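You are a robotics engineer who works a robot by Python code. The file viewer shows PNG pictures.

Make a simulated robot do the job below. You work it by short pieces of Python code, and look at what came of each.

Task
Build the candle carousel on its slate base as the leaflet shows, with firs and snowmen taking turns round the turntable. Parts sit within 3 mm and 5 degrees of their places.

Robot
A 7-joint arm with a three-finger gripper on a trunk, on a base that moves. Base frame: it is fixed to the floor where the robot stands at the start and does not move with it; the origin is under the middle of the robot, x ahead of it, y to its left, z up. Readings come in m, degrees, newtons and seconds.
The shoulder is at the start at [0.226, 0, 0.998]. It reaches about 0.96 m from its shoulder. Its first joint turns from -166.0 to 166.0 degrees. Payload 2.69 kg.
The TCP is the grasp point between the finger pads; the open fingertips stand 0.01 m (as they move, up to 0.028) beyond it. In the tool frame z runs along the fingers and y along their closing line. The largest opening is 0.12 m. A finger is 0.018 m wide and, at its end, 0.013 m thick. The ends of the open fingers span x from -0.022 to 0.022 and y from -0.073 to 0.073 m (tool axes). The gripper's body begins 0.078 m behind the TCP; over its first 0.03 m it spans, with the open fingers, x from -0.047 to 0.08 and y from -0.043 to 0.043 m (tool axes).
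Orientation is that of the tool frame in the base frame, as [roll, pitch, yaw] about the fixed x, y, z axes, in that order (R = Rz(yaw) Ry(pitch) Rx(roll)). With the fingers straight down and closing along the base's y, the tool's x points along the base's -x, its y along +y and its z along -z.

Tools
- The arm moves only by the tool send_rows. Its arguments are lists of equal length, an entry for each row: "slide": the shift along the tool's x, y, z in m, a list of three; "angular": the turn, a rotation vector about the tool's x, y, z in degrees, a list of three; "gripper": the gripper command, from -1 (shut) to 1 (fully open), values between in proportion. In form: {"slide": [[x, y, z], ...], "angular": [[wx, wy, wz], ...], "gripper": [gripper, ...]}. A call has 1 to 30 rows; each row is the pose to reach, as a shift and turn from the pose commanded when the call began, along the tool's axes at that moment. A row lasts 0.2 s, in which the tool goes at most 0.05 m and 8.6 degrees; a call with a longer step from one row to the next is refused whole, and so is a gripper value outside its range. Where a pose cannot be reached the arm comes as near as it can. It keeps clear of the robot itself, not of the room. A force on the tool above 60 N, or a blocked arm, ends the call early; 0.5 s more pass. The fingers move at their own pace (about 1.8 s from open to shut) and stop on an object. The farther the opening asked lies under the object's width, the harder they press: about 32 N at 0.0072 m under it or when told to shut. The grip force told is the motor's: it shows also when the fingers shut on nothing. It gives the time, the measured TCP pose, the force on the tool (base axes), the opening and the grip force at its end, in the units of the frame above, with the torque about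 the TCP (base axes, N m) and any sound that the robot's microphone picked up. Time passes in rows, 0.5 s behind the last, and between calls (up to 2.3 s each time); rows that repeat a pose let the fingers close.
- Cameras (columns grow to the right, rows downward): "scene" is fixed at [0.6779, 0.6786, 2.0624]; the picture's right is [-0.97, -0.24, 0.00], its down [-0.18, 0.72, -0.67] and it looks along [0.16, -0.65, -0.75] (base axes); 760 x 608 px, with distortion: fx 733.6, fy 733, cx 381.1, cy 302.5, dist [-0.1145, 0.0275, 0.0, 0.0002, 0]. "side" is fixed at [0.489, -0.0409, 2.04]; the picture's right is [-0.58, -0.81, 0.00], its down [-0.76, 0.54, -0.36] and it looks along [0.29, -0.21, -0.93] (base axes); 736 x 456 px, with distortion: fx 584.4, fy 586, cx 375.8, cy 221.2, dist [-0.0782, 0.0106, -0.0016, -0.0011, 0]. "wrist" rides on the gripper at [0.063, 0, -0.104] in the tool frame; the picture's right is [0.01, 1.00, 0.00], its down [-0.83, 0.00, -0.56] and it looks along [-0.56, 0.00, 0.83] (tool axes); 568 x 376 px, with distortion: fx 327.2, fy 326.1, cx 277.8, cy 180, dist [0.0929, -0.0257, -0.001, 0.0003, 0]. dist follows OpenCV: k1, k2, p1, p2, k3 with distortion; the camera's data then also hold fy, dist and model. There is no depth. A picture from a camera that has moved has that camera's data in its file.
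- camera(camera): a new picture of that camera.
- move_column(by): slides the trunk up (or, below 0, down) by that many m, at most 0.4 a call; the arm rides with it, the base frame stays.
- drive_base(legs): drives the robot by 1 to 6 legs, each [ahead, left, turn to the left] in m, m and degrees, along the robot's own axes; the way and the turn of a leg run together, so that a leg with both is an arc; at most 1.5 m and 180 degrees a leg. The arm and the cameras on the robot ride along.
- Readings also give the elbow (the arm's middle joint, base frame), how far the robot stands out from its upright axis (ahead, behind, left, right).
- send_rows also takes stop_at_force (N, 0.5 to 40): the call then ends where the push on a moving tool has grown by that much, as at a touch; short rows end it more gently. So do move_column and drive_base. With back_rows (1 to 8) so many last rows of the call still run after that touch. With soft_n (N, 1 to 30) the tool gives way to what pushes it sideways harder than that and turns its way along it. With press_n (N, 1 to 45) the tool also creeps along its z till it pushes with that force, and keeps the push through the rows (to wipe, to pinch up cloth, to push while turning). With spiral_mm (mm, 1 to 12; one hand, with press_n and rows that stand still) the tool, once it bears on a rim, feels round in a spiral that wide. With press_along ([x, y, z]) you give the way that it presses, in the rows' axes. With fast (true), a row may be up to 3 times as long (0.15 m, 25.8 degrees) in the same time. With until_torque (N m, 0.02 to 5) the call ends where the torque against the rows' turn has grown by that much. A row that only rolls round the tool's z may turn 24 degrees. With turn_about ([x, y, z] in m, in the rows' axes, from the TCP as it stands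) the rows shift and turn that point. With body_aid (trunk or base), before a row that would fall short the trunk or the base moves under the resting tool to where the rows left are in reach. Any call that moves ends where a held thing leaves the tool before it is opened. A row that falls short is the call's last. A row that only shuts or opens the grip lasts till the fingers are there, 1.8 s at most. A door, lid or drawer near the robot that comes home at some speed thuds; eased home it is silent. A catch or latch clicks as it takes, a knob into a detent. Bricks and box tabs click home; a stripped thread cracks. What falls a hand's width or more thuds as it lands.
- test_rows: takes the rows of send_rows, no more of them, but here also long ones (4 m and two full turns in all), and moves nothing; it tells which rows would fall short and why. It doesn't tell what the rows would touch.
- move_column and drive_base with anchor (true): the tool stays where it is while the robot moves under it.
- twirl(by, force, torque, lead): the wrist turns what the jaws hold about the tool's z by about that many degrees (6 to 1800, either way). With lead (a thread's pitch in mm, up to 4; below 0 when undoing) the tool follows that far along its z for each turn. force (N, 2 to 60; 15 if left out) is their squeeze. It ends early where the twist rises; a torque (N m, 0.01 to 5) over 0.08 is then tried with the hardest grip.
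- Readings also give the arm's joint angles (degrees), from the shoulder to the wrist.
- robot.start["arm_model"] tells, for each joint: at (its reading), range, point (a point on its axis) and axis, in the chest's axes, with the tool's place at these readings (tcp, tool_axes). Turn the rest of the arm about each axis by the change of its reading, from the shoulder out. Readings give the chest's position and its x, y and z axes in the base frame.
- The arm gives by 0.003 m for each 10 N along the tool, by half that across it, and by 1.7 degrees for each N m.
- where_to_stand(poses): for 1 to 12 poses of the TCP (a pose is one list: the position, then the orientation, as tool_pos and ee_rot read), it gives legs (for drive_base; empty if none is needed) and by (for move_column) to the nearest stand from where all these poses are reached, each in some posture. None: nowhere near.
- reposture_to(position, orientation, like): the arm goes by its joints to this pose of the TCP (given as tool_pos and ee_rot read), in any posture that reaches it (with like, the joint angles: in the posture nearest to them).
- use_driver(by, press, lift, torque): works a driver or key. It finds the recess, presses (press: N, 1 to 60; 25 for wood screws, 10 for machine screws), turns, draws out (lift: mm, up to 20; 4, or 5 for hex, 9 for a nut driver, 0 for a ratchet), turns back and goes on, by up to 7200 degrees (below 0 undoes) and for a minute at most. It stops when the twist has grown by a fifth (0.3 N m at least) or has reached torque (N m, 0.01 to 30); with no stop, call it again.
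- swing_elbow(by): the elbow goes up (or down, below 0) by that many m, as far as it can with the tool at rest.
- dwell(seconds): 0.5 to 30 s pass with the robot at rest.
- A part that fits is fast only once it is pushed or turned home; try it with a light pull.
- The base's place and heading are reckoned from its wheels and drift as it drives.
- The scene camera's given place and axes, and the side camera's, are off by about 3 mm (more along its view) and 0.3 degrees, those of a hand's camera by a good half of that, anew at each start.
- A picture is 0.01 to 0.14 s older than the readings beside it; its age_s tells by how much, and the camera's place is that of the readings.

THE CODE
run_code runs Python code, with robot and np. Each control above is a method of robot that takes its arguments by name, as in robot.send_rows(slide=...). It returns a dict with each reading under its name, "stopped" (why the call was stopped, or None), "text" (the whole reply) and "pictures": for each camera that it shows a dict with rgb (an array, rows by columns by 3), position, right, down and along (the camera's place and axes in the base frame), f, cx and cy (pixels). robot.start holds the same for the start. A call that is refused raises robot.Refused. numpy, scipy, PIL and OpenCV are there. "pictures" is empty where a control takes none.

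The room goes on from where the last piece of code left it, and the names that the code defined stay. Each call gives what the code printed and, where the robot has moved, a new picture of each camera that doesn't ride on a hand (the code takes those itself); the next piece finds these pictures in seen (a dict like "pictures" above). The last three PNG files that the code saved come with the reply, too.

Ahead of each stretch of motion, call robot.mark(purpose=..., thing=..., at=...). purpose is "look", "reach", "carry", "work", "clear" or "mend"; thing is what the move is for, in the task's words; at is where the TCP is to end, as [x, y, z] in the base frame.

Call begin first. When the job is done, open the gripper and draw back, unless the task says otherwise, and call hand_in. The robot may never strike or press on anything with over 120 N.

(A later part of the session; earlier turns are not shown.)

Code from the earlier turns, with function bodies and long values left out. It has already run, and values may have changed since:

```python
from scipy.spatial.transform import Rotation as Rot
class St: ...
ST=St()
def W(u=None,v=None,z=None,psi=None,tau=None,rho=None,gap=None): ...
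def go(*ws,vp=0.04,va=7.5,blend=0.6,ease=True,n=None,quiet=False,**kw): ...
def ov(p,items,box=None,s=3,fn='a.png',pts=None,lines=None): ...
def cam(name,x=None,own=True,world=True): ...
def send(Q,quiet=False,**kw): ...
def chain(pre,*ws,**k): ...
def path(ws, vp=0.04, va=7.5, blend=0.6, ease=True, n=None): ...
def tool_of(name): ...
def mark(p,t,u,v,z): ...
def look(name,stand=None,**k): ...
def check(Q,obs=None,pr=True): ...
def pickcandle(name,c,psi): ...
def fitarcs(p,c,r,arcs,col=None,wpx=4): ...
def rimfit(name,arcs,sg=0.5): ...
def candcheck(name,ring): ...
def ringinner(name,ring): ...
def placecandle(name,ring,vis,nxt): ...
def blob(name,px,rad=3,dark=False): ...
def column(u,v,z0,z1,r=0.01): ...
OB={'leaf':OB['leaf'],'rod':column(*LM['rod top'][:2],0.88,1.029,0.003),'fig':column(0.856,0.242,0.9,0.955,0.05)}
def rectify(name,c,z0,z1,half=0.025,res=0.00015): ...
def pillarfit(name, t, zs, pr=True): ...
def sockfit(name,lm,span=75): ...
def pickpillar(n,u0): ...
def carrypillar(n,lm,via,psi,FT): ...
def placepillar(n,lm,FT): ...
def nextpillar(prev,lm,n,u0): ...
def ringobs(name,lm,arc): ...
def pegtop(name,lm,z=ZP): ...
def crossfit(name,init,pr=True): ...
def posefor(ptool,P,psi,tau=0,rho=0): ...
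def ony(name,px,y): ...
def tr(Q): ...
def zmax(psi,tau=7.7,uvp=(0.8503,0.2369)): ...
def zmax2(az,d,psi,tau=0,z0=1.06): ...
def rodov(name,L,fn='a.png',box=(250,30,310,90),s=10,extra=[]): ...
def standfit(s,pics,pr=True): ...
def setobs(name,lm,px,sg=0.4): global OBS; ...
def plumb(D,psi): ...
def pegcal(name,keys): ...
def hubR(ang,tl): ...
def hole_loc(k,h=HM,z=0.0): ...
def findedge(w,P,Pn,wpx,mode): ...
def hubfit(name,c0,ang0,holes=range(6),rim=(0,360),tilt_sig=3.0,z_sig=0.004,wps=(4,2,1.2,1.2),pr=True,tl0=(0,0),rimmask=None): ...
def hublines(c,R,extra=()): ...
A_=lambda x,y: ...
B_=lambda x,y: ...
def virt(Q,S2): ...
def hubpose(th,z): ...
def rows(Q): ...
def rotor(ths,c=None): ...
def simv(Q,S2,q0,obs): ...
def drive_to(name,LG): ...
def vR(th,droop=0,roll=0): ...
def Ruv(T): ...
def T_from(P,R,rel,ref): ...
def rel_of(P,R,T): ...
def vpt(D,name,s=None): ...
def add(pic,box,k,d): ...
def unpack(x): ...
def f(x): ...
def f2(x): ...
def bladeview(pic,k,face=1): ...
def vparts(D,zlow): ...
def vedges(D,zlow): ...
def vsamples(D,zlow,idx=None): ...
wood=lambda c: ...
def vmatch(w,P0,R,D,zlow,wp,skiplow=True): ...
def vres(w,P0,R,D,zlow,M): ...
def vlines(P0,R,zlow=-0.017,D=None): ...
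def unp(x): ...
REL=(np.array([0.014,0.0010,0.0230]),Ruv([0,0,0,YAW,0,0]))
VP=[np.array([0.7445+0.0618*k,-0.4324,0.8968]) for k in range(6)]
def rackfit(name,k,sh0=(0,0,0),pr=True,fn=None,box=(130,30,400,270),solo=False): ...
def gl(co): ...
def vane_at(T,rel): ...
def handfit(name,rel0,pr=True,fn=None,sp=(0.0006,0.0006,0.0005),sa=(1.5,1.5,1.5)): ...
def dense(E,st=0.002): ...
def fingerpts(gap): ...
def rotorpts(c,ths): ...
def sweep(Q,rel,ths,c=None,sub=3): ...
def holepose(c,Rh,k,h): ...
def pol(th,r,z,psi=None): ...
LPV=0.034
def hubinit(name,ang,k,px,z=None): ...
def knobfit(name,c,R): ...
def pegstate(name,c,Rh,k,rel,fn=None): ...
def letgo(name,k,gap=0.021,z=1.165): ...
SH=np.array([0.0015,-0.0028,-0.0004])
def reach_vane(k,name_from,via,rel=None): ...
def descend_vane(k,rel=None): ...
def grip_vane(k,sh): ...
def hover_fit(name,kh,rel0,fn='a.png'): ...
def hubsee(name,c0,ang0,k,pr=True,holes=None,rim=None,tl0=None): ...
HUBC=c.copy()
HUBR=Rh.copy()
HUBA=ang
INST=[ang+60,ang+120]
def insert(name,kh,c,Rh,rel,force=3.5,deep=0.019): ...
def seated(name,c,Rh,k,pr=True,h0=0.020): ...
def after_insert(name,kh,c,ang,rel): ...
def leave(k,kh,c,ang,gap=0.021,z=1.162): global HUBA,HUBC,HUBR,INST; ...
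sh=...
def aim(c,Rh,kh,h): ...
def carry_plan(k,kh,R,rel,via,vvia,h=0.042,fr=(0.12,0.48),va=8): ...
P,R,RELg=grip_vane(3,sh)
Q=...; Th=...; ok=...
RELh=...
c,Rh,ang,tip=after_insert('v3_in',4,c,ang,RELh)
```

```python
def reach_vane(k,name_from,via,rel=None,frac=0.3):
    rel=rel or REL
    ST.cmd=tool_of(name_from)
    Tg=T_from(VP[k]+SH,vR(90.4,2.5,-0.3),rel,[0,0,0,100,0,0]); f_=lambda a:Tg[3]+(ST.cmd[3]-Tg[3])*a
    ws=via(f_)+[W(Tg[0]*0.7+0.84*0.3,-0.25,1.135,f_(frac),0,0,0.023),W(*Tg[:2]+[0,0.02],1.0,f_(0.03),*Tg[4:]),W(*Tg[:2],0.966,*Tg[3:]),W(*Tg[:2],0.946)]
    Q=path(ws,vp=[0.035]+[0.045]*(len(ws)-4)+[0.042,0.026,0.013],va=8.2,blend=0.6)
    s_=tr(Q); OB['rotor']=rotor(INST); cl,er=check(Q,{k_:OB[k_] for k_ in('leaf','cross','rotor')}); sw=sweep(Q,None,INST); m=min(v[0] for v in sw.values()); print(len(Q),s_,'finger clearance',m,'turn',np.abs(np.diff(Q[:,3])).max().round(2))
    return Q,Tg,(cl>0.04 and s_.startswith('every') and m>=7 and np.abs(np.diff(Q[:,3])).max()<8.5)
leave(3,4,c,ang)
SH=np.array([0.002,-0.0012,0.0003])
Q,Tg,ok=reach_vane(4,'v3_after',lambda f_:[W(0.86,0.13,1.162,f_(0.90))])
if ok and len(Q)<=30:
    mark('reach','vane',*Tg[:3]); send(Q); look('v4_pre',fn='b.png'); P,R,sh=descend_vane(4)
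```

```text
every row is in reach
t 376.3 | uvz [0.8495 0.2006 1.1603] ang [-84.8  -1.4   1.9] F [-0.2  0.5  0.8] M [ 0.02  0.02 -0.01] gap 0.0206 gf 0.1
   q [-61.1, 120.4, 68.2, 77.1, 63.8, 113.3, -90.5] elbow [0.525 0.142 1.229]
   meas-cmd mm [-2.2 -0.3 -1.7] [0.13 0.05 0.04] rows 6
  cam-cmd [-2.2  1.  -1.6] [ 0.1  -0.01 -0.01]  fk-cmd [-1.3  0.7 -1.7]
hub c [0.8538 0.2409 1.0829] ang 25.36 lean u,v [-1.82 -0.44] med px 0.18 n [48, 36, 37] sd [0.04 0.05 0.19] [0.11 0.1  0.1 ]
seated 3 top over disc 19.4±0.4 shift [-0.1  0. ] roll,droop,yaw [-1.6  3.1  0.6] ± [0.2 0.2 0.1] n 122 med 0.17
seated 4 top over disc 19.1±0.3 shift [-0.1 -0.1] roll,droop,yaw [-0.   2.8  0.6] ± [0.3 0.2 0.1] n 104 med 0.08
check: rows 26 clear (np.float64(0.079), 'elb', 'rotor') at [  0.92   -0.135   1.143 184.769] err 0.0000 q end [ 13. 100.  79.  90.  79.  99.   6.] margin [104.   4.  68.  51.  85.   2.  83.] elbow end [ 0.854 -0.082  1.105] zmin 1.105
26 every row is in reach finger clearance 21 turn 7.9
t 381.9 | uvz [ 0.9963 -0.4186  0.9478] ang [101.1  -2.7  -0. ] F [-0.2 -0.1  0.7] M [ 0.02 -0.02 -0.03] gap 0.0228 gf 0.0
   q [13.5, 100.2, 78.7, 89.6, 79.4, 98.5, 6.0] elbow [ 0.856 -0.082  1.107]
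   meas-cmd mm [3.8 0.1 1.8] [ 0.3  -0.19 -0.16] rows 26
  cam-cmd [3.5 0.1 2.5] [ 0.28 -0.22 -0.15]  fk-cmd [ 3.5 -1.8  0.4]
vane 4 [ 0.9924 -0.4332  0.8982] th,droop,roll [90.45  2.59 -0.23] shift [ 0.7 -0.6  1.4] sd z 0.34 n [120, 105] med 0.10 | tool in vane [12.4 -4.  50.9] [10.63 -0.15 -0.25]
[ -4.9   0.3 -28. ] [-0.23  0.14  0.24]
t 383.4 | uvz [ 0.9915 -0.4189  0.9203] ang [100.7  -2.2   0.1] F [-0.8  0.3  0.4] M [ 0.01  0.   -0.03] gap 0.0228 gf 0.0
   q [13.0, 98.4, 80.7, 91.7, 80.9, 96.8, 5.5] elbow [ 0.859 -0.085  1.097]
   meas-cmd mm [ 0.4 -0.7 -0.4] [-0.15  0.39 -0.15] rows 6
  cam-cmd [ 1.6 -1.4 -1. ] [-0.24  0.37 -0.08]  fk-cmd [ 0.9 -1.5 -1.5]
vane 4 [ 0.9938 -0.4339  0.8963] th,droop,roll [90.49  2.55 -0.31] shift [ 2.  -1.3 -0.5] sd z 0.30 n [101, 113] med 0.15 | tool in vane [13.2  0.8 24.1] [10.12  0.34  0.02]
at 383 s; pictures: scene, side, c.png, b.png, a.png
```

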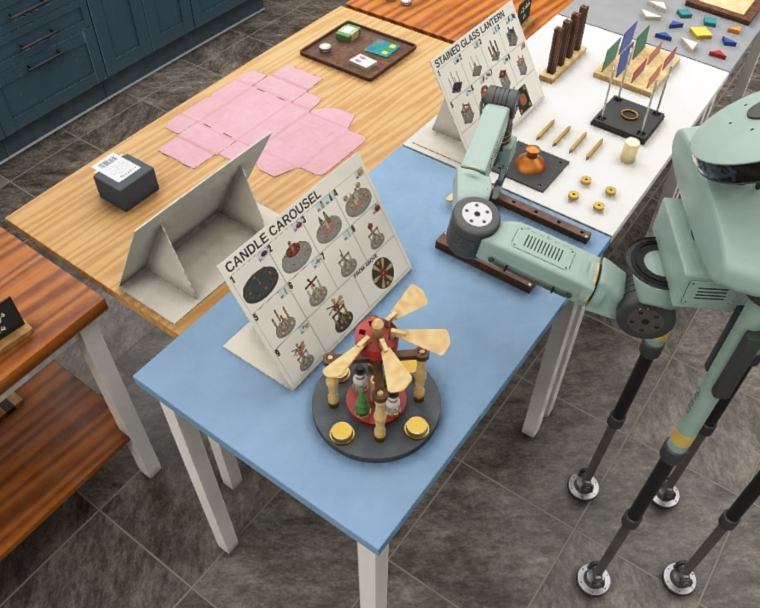

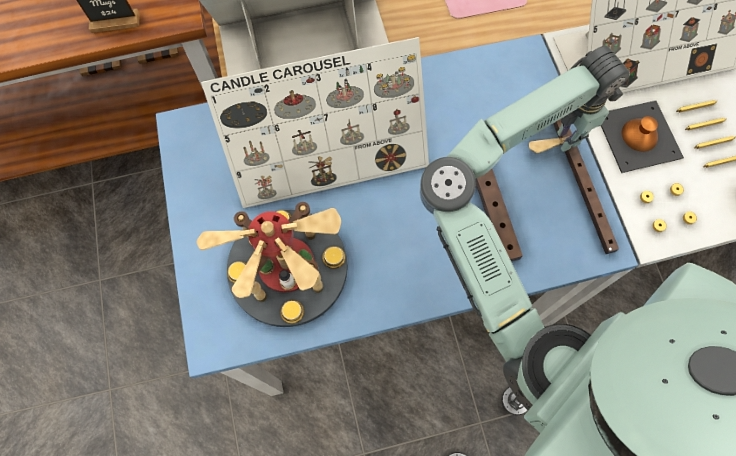

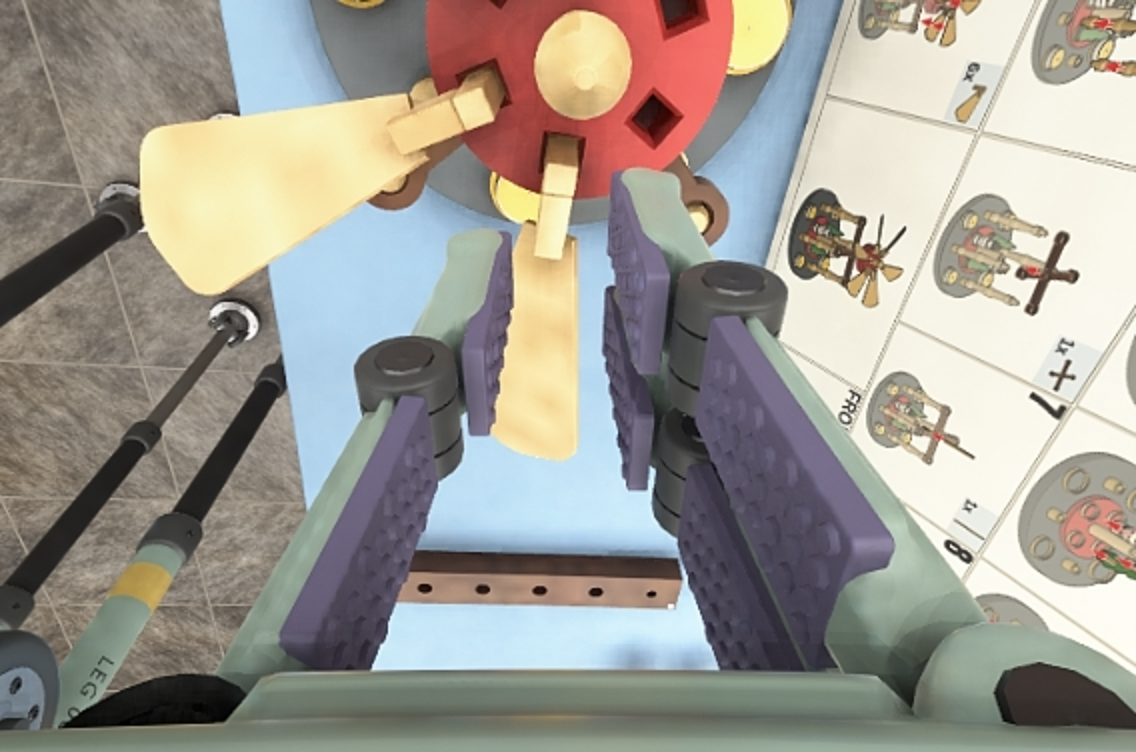

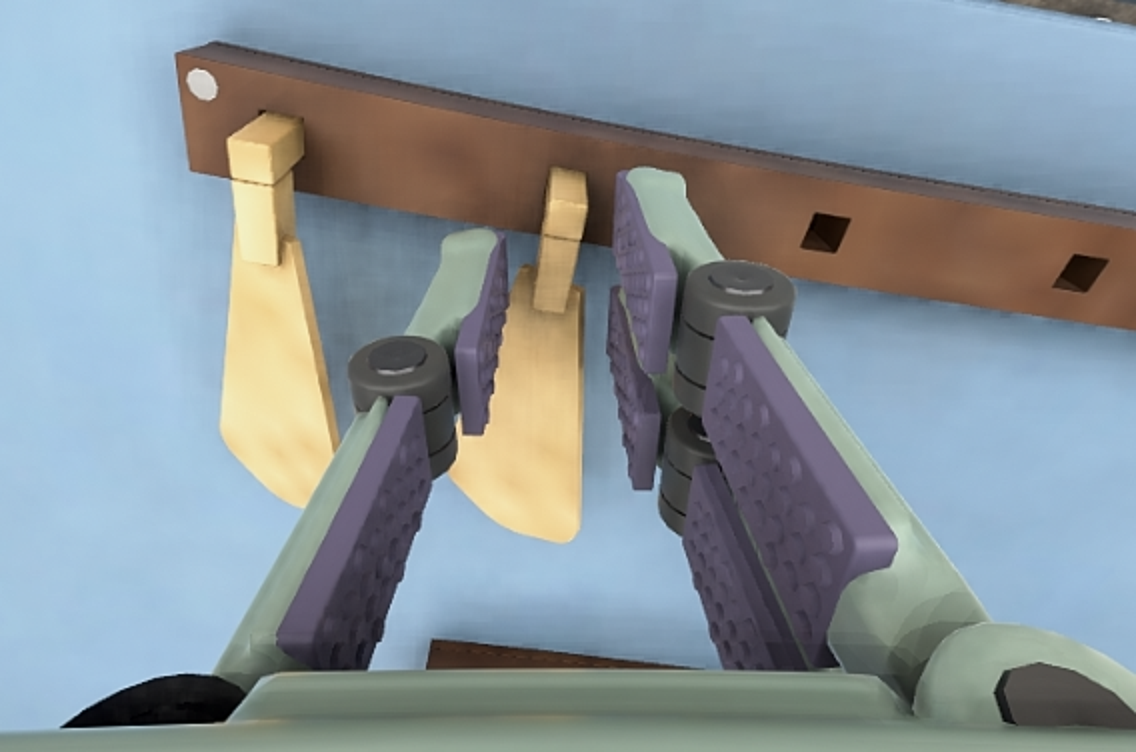

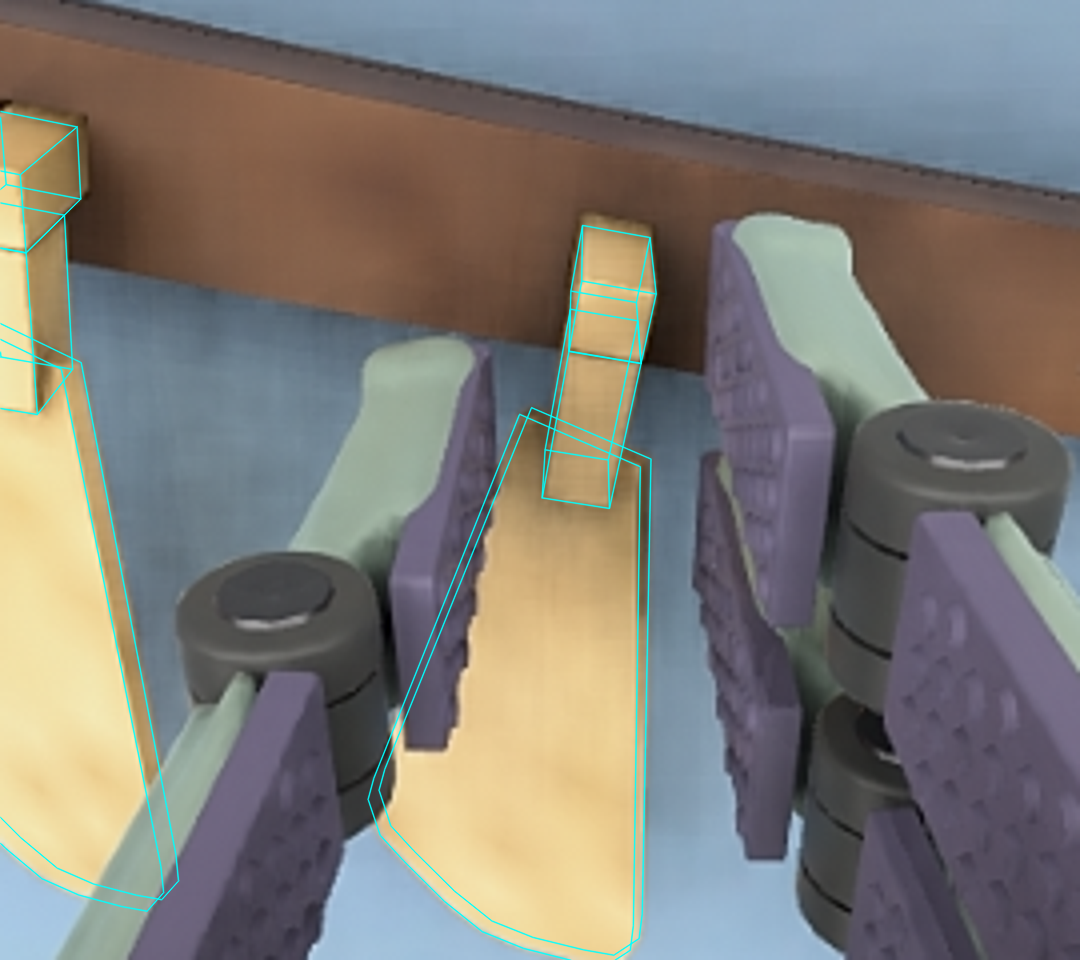

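```python
def grip_vane(k,sh,d=None):
    ST.cmd=tool_of('v%d_at'%k)
    if d is None: go(W(gap=0.007),n=1)
    else:
        T_=ST.cmd+np.r_[d,0,0,0]; send(np.array([np.r_[T_,ST.gap],np.r_[T_,ST.gap],np.r_[T_,0.007]]))
    look('v%d_grip'%k,fn='b.png'); P,R,sh=rackfit('v%d_grip'%k,k,sh,fn='c.png',box=(200,60,370,290))
    rel=rel_of(P,R,tool_of('v%d_grip'%k)); assert 0.0115<ST.r['finger_gap']<0.0145, 'gap'
    return P,R,rel
P,R,RELg=grip_vane(4,sh,d=[0,0.0003,-0.001])
ST.cmd=tool_of('v4_grip'); Th=T_from(*aim(HUBC,HUBR,5,0.042),RELg,[0,0,0,335,0,0]); print(Th.round(4))
up=ST.cmd[:3]+R[:,2]*0.026; p0=ST.cmd[3]; f_=lambda a:p0+(Th[3]-p0)*a
ws=[W(*up),W(0.975,-0.385,1.04,f_(0.16)),W(0.94,-0.23,1.145,f_(0.42),0,0),W(0.935,0.04,1.157,f_(0.78)),W(0.925,0.17,1.158,f_(0.95)),W(*Th[:2],Th[2]+0.007,*Th[3:]),W(*Th[:3])]
Q=path(ws,vp=[0.010,0.036,0.044,0.045,0.035,0.016,0.007],va=8.3,blend=0.55); print(len(Q),np.abs(np.diff(Q[:,3])).max(),Q[:,:4].round(3)[[2,3,4,5,6,7,8,9,-8,-7,-6,-5,-4,-3,-2,-1]])
print(tr(Q[1::2] if len(Q)%2==0 else Q[::2])); OB['rotor']=rotor(INST); check(Q,{k_:OB[k_] for k_ in('leaf','cross','rotor')}); print(sweep(Q,RELg,INST))
```

```text
t 384.8 | uvz [ 0.9899 -0.4196  0.9183] ang [100.7  -2.2   0. ] F [-0.8 -0.1  1.6] M [ 0.02 -0.   -0.03] gap 0.0129 gf 18.9
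   q [13.0, 98.3, 80.8, 91.8, 81.0, 96.6, 5.4] elbow [ 0.857 -0.079  1.094]
   >> mean force: [0.04, -0.21, -0.32]
   meas-cmd mm [-2.9 -0.3 -0.4] [ 0.09  0.02 -0.16] rows 3
  cam-cmd [-1.  -1.3 -0.1] [-0.08  0.03  0.08]  fk-cmd [-0.8 -1.  -0.9]
vane 4 [ 0.9926 -0.4349  0.8968] th,droop,roll [90.68  1.9  -0.58] shift [ 1.  -2.2 -0. ] sd z 0.29 n [90, 126] med 0.16 | tool in vane [13.5  0.5 22.4] [ 9.86 -0.22  0.49]
[  0.8868   0.2176   1.1482 335.21    -1.0829   1.3512]
36 8.223816802059616 [[  0.991  -0.419   0.945 101.743]
 [  0.988  -0.413   0.962 107.475]
 [  0.985  -0.406   0.983 115.56 ]
 [  0.981  -0.398   1.004 123.783]
 [  0.978  -0.39    1.024 132.007]
 [  0.974  -0.378   1.043 140.229]
 [  0.969  -0.359   1.058 148.448]
 [  0.964  -0.338   1.072 156.666]
 [  0.928   0.135   1.158 312.881]
 [  0.925   0.161   1.158 320.56 ]
 [  0.918   0.178   1.157 325.511]
 [  0.908   0.191   1.157 328.691]
 [  0.898   0.203   1.156 331.724]
 [  0.89    0.214   1.154 334.298]
 [  0.887   0.217   1.151 335.096]
 [  0.887   0.218   1.148 335.21 ]]
every row is in reach
check: rows 36 clear (np.float64(0.091), 'hand', 'rotor') at [  0.887   0.218   1.148 335.21 ] err 0.0000 q end [ -53.  124.   79.   68.   63.  111. -146.] margin [111.   0.  67.  55.  83.   3.  26.] elbow end [0.567 0.129 1.24 ] zmin 1.096
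{22: (150, 149), 23: (127, 125), 24: (105, 103), 25: (85, 83), 26: (69, 66), 27: (55, 54), 28: (50, 51), 29: (50, 49), 30: (47, 37), 31: (41, 23), 32: (28, 14), 33: (16, 13), 34: (11, 9), 35: (10, 7)}
at 385 s; pictures: scene, side, b.png, c.png
```

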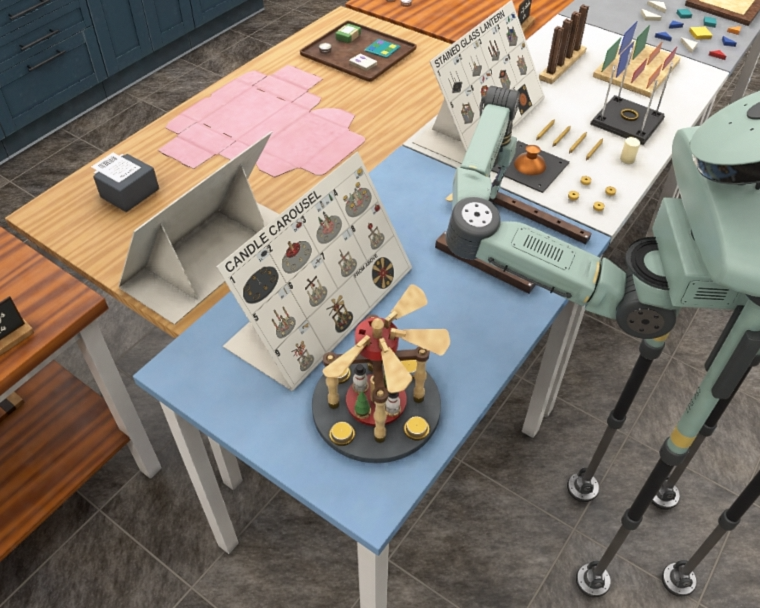

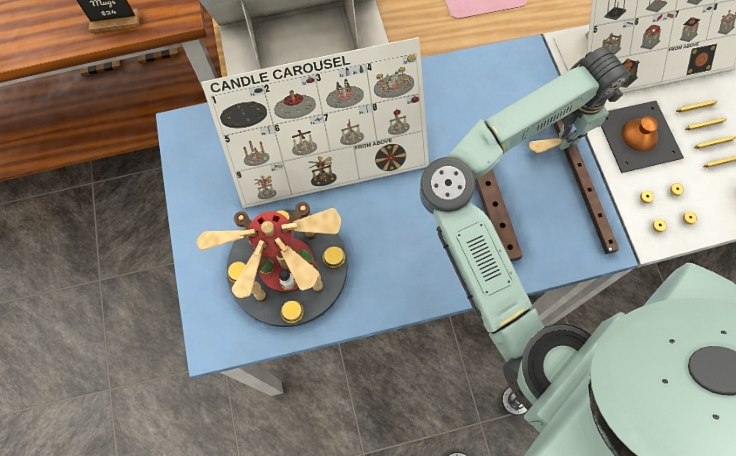

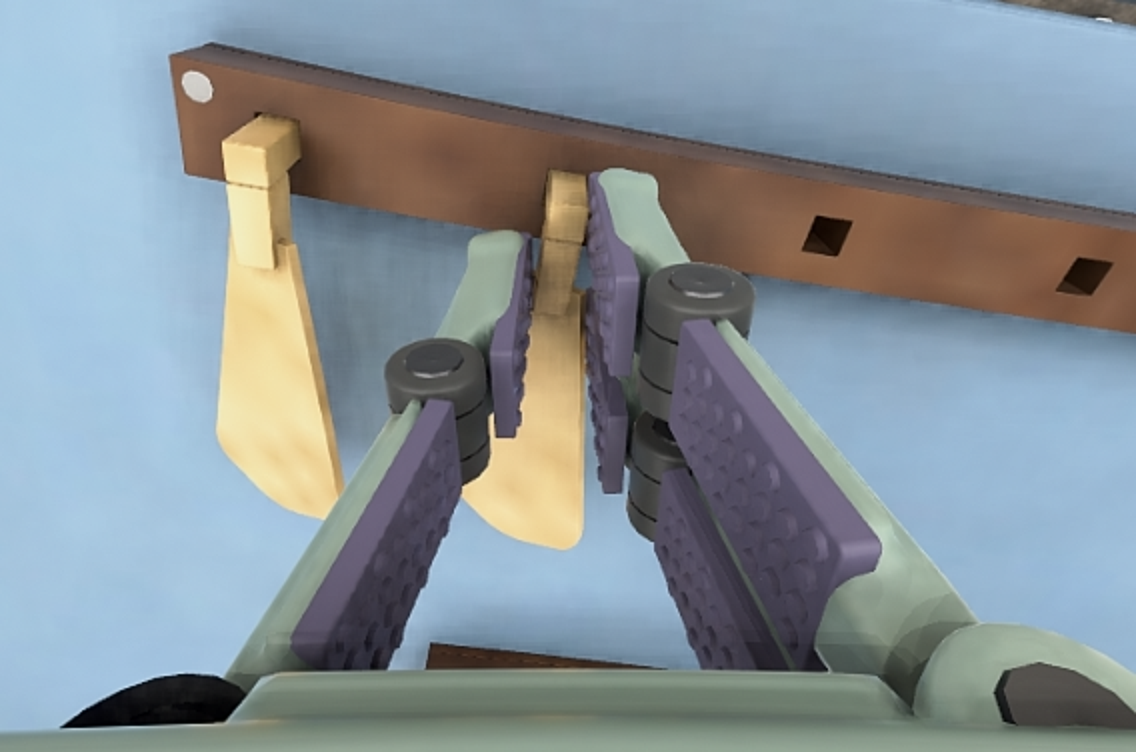

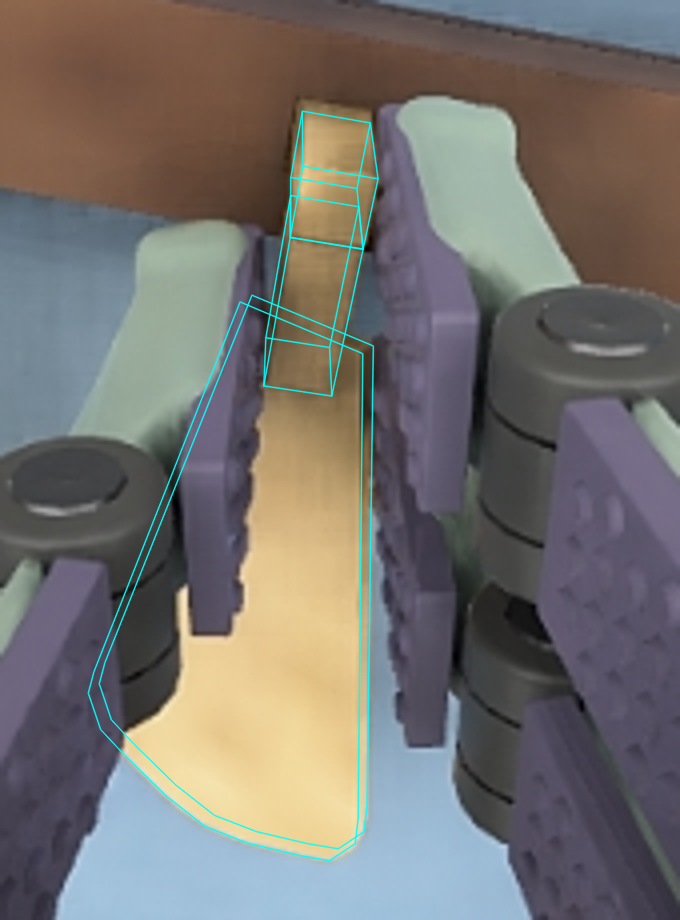

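```python
Q1=path([W(*up),W(0.975,-0.38,1.045,f_(0.19))],vp=[0.010,0.036],va=8.3,blend=0.55)
Q2=chain(Q1,W(0.94,-0.23,1.145,f_(0.43),0,0),W(0.935,0.04,1.157,f_(0.78)),W(0.925,0.17,1.158,f_(0.95)),W(*Th[:2],Th[2]+0.007,*Th[3:]),W(*Th[:3]),vp=[0.044,0.045,0.035,0.017,0.007],va=8.3,blend=0.55)[len(Q1):]
QQ=np.r_[Q1,Q2]; print(len(Q1),len(Q2),np.abs(np.diff(QQ[:,3])).max(),Q1[:,:4].round(3)); sw=sweep(QQ,RELg,INST); print(sw)
if len(Q2)<=30 and np.abs(np.diff(QQ[:,3])).max()<8.5 and min(min(v) for v in sw.values())>=5:
    mark('carry','vane',*Th[:2],1.126); r=send(Q1,quiet=True); s_=tr(Q2); print(s_,r['finger_gap'])
    if s_.startswith('every') and not r['stopped']:
        send(Q2); p=look('v4_hov',fn='b.png'); c,Rh,ang,RELh,tip=hover_fit('v4_hov',5,RELg)
        Sv=seated('v4_hov',c,Rh,4)
        ov(cam('v4_hov'),[],box=(45,0,385,160),s=4,fn='a.png',lines=hublines(c,Rh)+vlines(*Sv,-0.02)+vlines(*vane_at(tool_of('v4_hov'),RELh),-LPV))
```

```text
10 28 8.139719294386964 [[  0.992  -0.42    0.924 100.543]
 [  0.992  -0.42    0.932 100.561]
 [  0.991  -0.419   0.942 101.318]
 [  0.99   -0.415   0.956 105.83 ]
 [  0.987  -0.408   0.973 113.204]
 [  0.984  -0.402   0.99  120.895]
 [  0.981  -0.395   1.008 128.588]
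 [  0.978  -0.388   1.025 136.282]
 [  0.976  -0.383   1.038 142.053]
 [  0.975  -0.38    1.045 145.13 ]]
{24: (154, 153), 25: (130, 129), 26: (108, 106), 27: (88, 85), 28: (71, 68), 29: (57, 55), 30: (50, 51), 31: (50, 50), 32: (48, 40), 33: (41, 25), 34: (29, 15), 35: (16, 13), 36: (11, 9), 37: (10, 7)}
every row is in reach 0.0129
t 393.3 | uvz [0.8825 0.2214 1.1455] ang [-24.9  -0.9   0.9] F [0.5 0.3 0.1] M [0.07 0.02 0.02] gap 0.0129 gf 18.7
   q [-54.2, 123.6, 79.6, 68.2, 62.1, 110.5, -145.0] elbow [0.563 0.129 1.239]
   meas-cmd mm [-4.2  3.8 -2.7] [-0.1   0.18 -0.45] rows 28
  cam-cmd [-2.2  3.1 -3.6] [ 0.02  0.15 -0.44]  fk-cmd [-2.6  3.2 -4. ]
hub c [0.8544 0.2398 1.082 ] ang 25.23 lean u,v [-1.7  -0.26] med px 0.15 n [32, 33, 37] sd [0.07 0.04 0.18] [0.1  0.11 0.12]
in hand: moved [-0.3 -0.1  0. ] [0.16 1.35 0.21] n 62 med 0.13 | tool in vane [13.2  0.6 22.3] [9.65 1.09 0.11]
peg tip in hole frame [-4.9  1.4  6.1] turn [-0.81  2.71  0.22]
seated 4 top over disc 19.4±0.4 shift [-0.1 -0.1] roll,droop,yaw [0.  2.9 0.7] ± [0.2 0.2 0.1] n 125 med 0.16
at 393 s; pictures: scene, side, b.png, a.png
```

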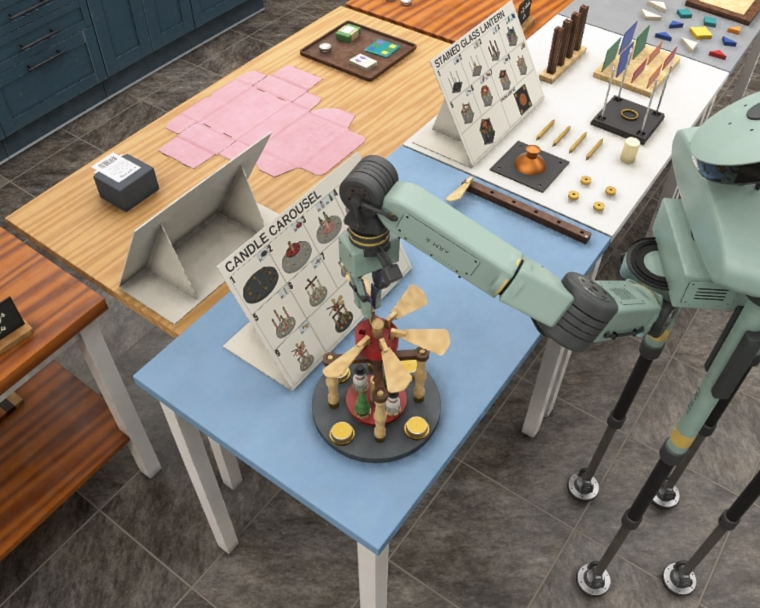

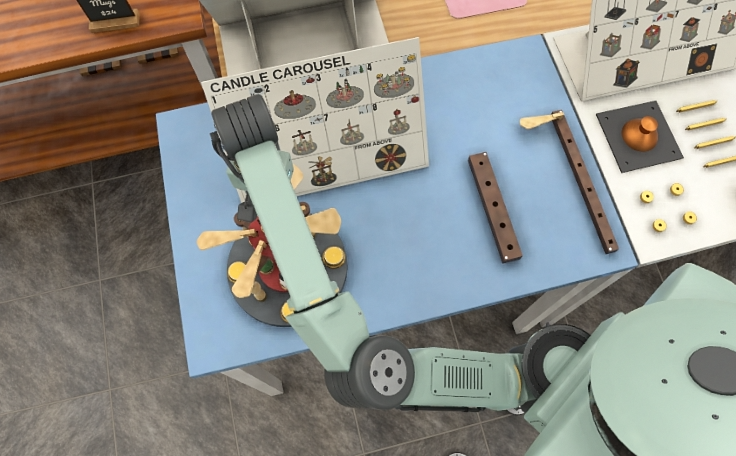

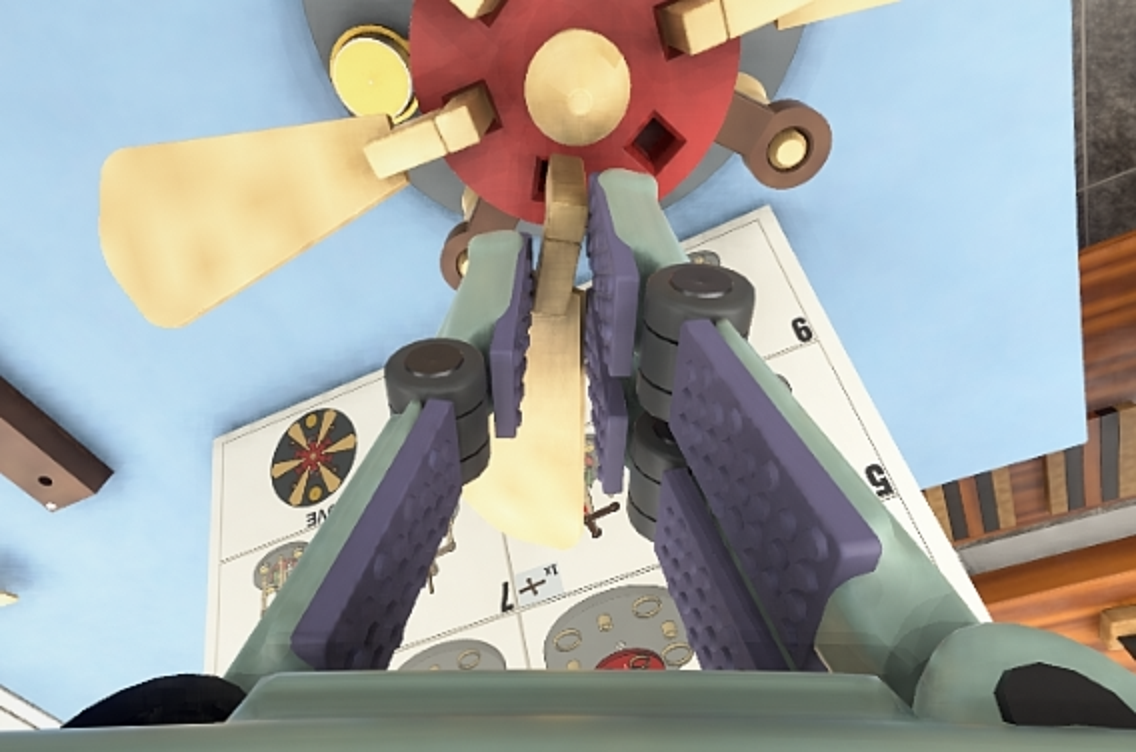

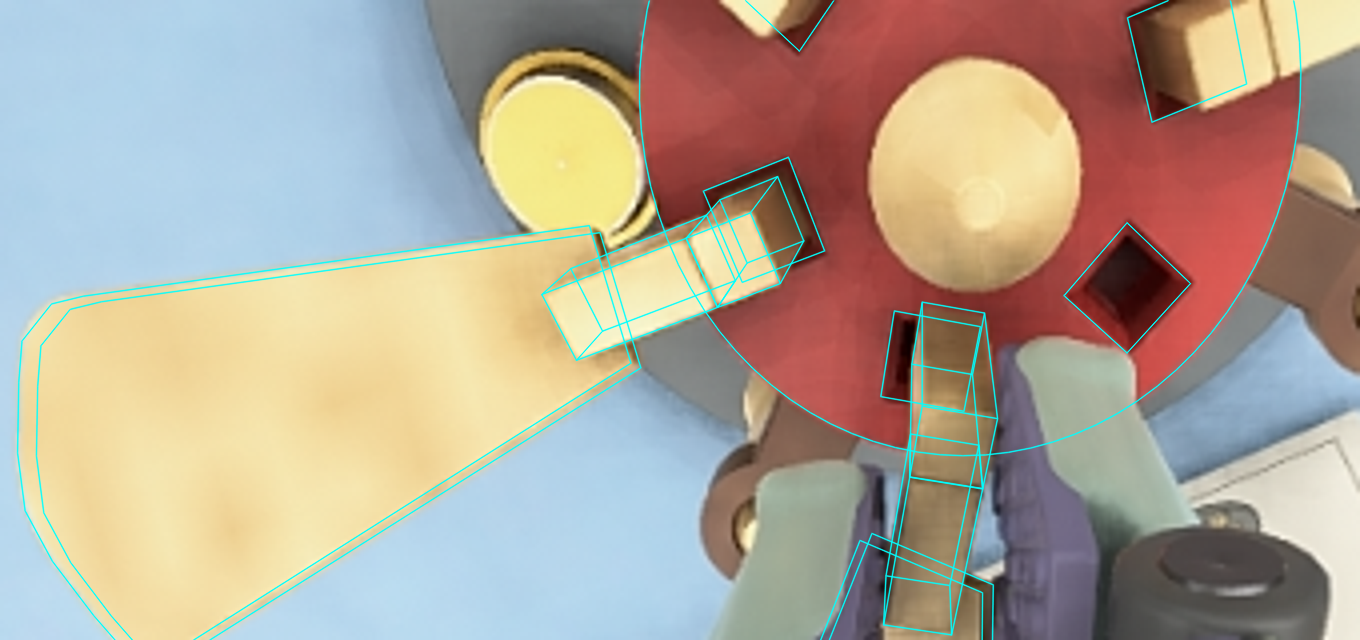

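```python
RELh=RELg; pegstate('v4_hov',c,Rh,5,RELh)
t=tool_of('v4_hov'); T1=T_from(*aim(c,Rh,5,LPV+0.004),RELh,t); print(((T1-t)[:3]*1000).round(1),(T1-t)[3:].round(2))
ST.cmd=t.copy()
go(W(*T1),vp=0.003)
p=look('v4_hov2',fn='b.png'); c,Rh,ang=hubsee('v4_hov2',c,ang,5); tip=pegstate('v4_hov2',c,Rh,5,RELh,'a.png')
```

```text
peg tip in hole frame [-4.4  1.4  5.9] turn [-0.89  2.03  0.12]
[ 2.9 -4.  -1.9] [-0.14 -0.17  0.33]
t 394.3 | uvz [0.8875 0.2167 1.1444] ang [-24.8  -1.1   1.6] F [ 0.4 -0.8 -0.4] M [ 0.01 -0.04 -0.01] gap 0.0129 gf 18.6
   q [-54.3, 123.9, 79.5, 69.5, 62.2, 109.8, -146.0] elbow [0.565 0.128 1.238]
   meas-cmd mm [-0.   0.1  1.7] [0.13 0.   0.35] rows 4
  cam-cmd [-0.5 -0.   1.7] [0.24 0.02 0.29]  fk-cmd [-0.4 -0.7  0.6]
hub c [0.854  0.2405 1.0837] ang 25.25 lean u,v [-1.72 -0.14] med px 0.16 n [35, 28, 37] sd [0.08 0.04 0.21] [0.09 0.1  0.12]
peg tip in hole frame [ 0.3 -0.4  3.9] turn [-0.21  2.37  0.18]
at 394 s; pictures: scene, side, b.png, a.png
```

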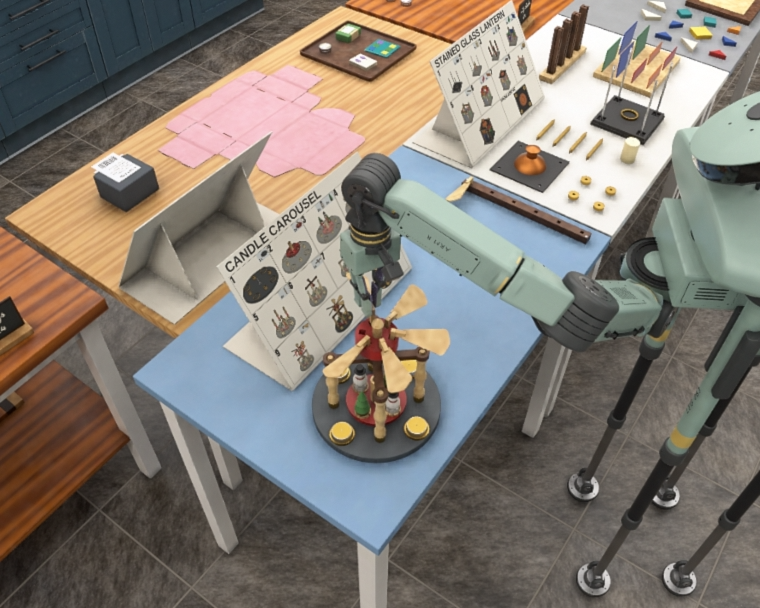

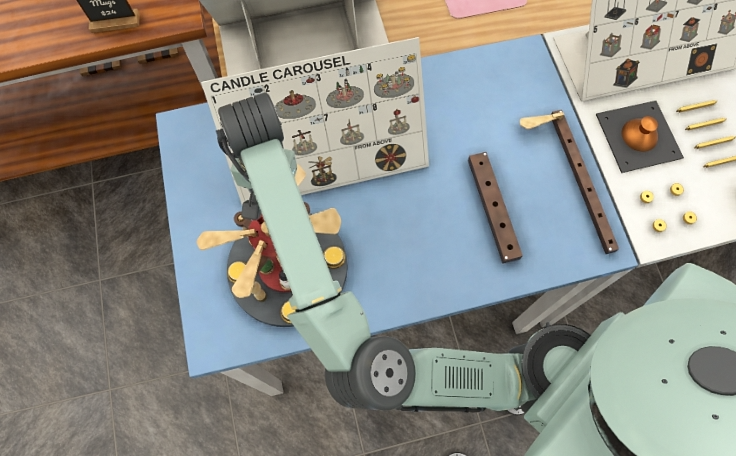

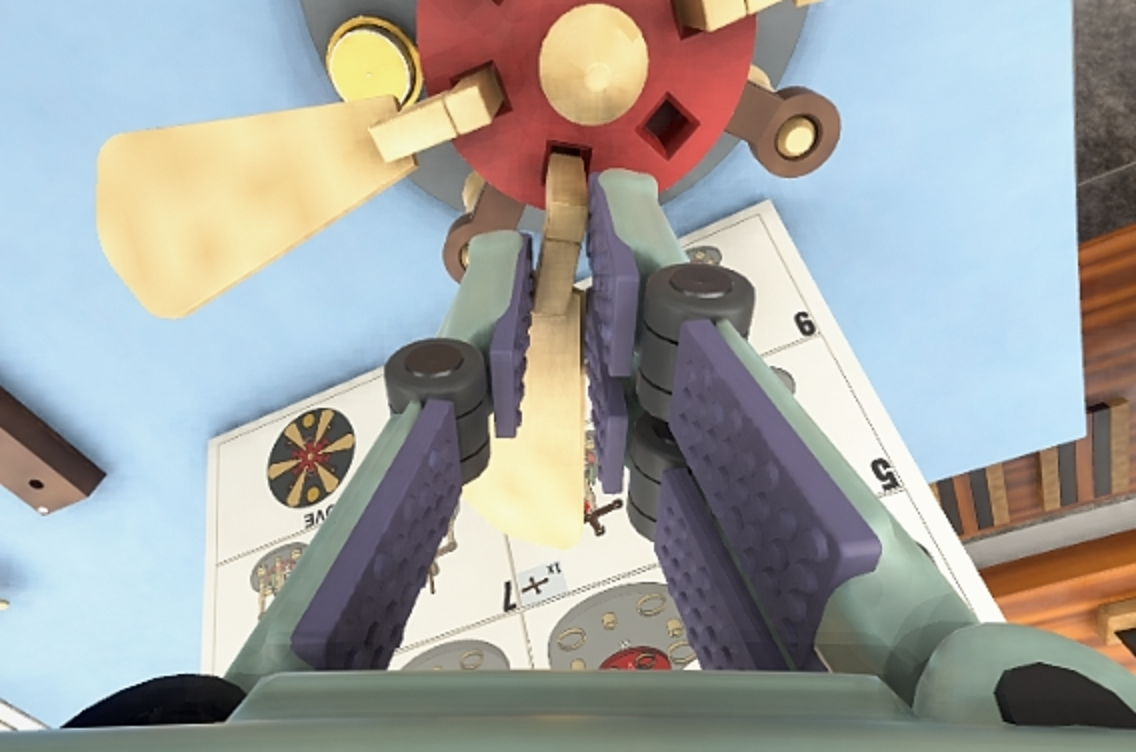

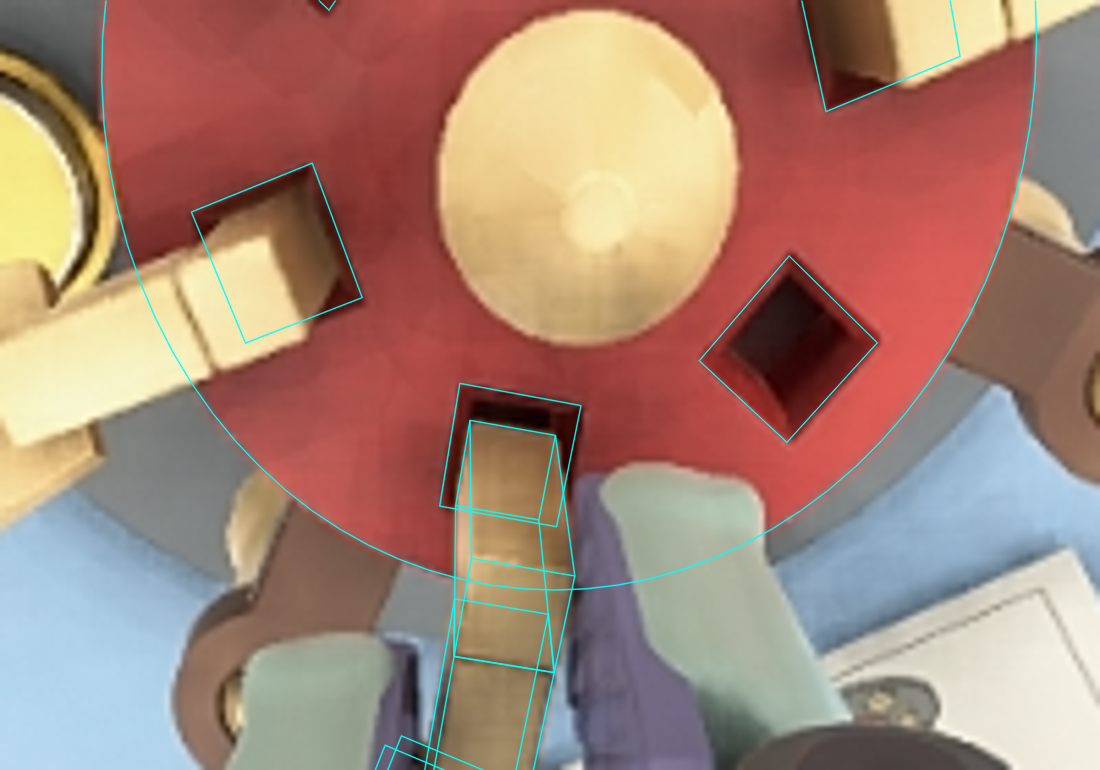

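```python
r=insert('v4_hov2',5,c,Rh,RELh,deep=0.0205)
c,Rh,ang,tip=after_insert('v4_in',5,c,ang,RELh)
```

```text
t 397.2 | uvz [0.8862 0.2172 1.1234] ang [-24.7  -1.    0.8] F [ 1.  -0.4  0.8] M [ 0.03  0.01 -0.01] gap 0.0129 gf 17.9
   q [-55.2, 122.3, 80.0, 72.0, 62.2, 108.1, -146.9] elbow [0.56  0.133 1.233]
   >> stopped in row 12: the force on the tool changed by as much 
   meas-cmd mm [-1.1 -0.4  0. ] [ 0.21  0.11 -0.4 ] rows 13
  cam-cmd [ 1.  -0.3 -0.2] [ 0.14  0.14 -0.36]  fk-cmd [ 0.4 -1.1 -0.5]
hub c [0.8553 0.2399 1.0826] ang 24.85 lean u,v [ 0.21 -1.21] med px 0.17 n [30, 34, 37] sd [0.07 0.03 0.16] [0.09 0.1  0.12]
in hand: moved [ 0.  -0.2  0. ] [1.51 0.1  0.51] n 57 med 0.21 | tool in vane [13.5  1.4 22.3] [ 9.34 -0.37 -1.01]
peg tip in hole frame [ -0.1  -0.1 -15.2] turn [-0.66 -0.06  0.52]
seated 5 top over disc 18.5±0.3 shift [-0.  0.] roll,droop,yaw [0.3 0.  1. ] ± [0.4 0.2 0.1] n 43 med 0.24
at 397 s; pictures: scene, side, b.png, a.png
```

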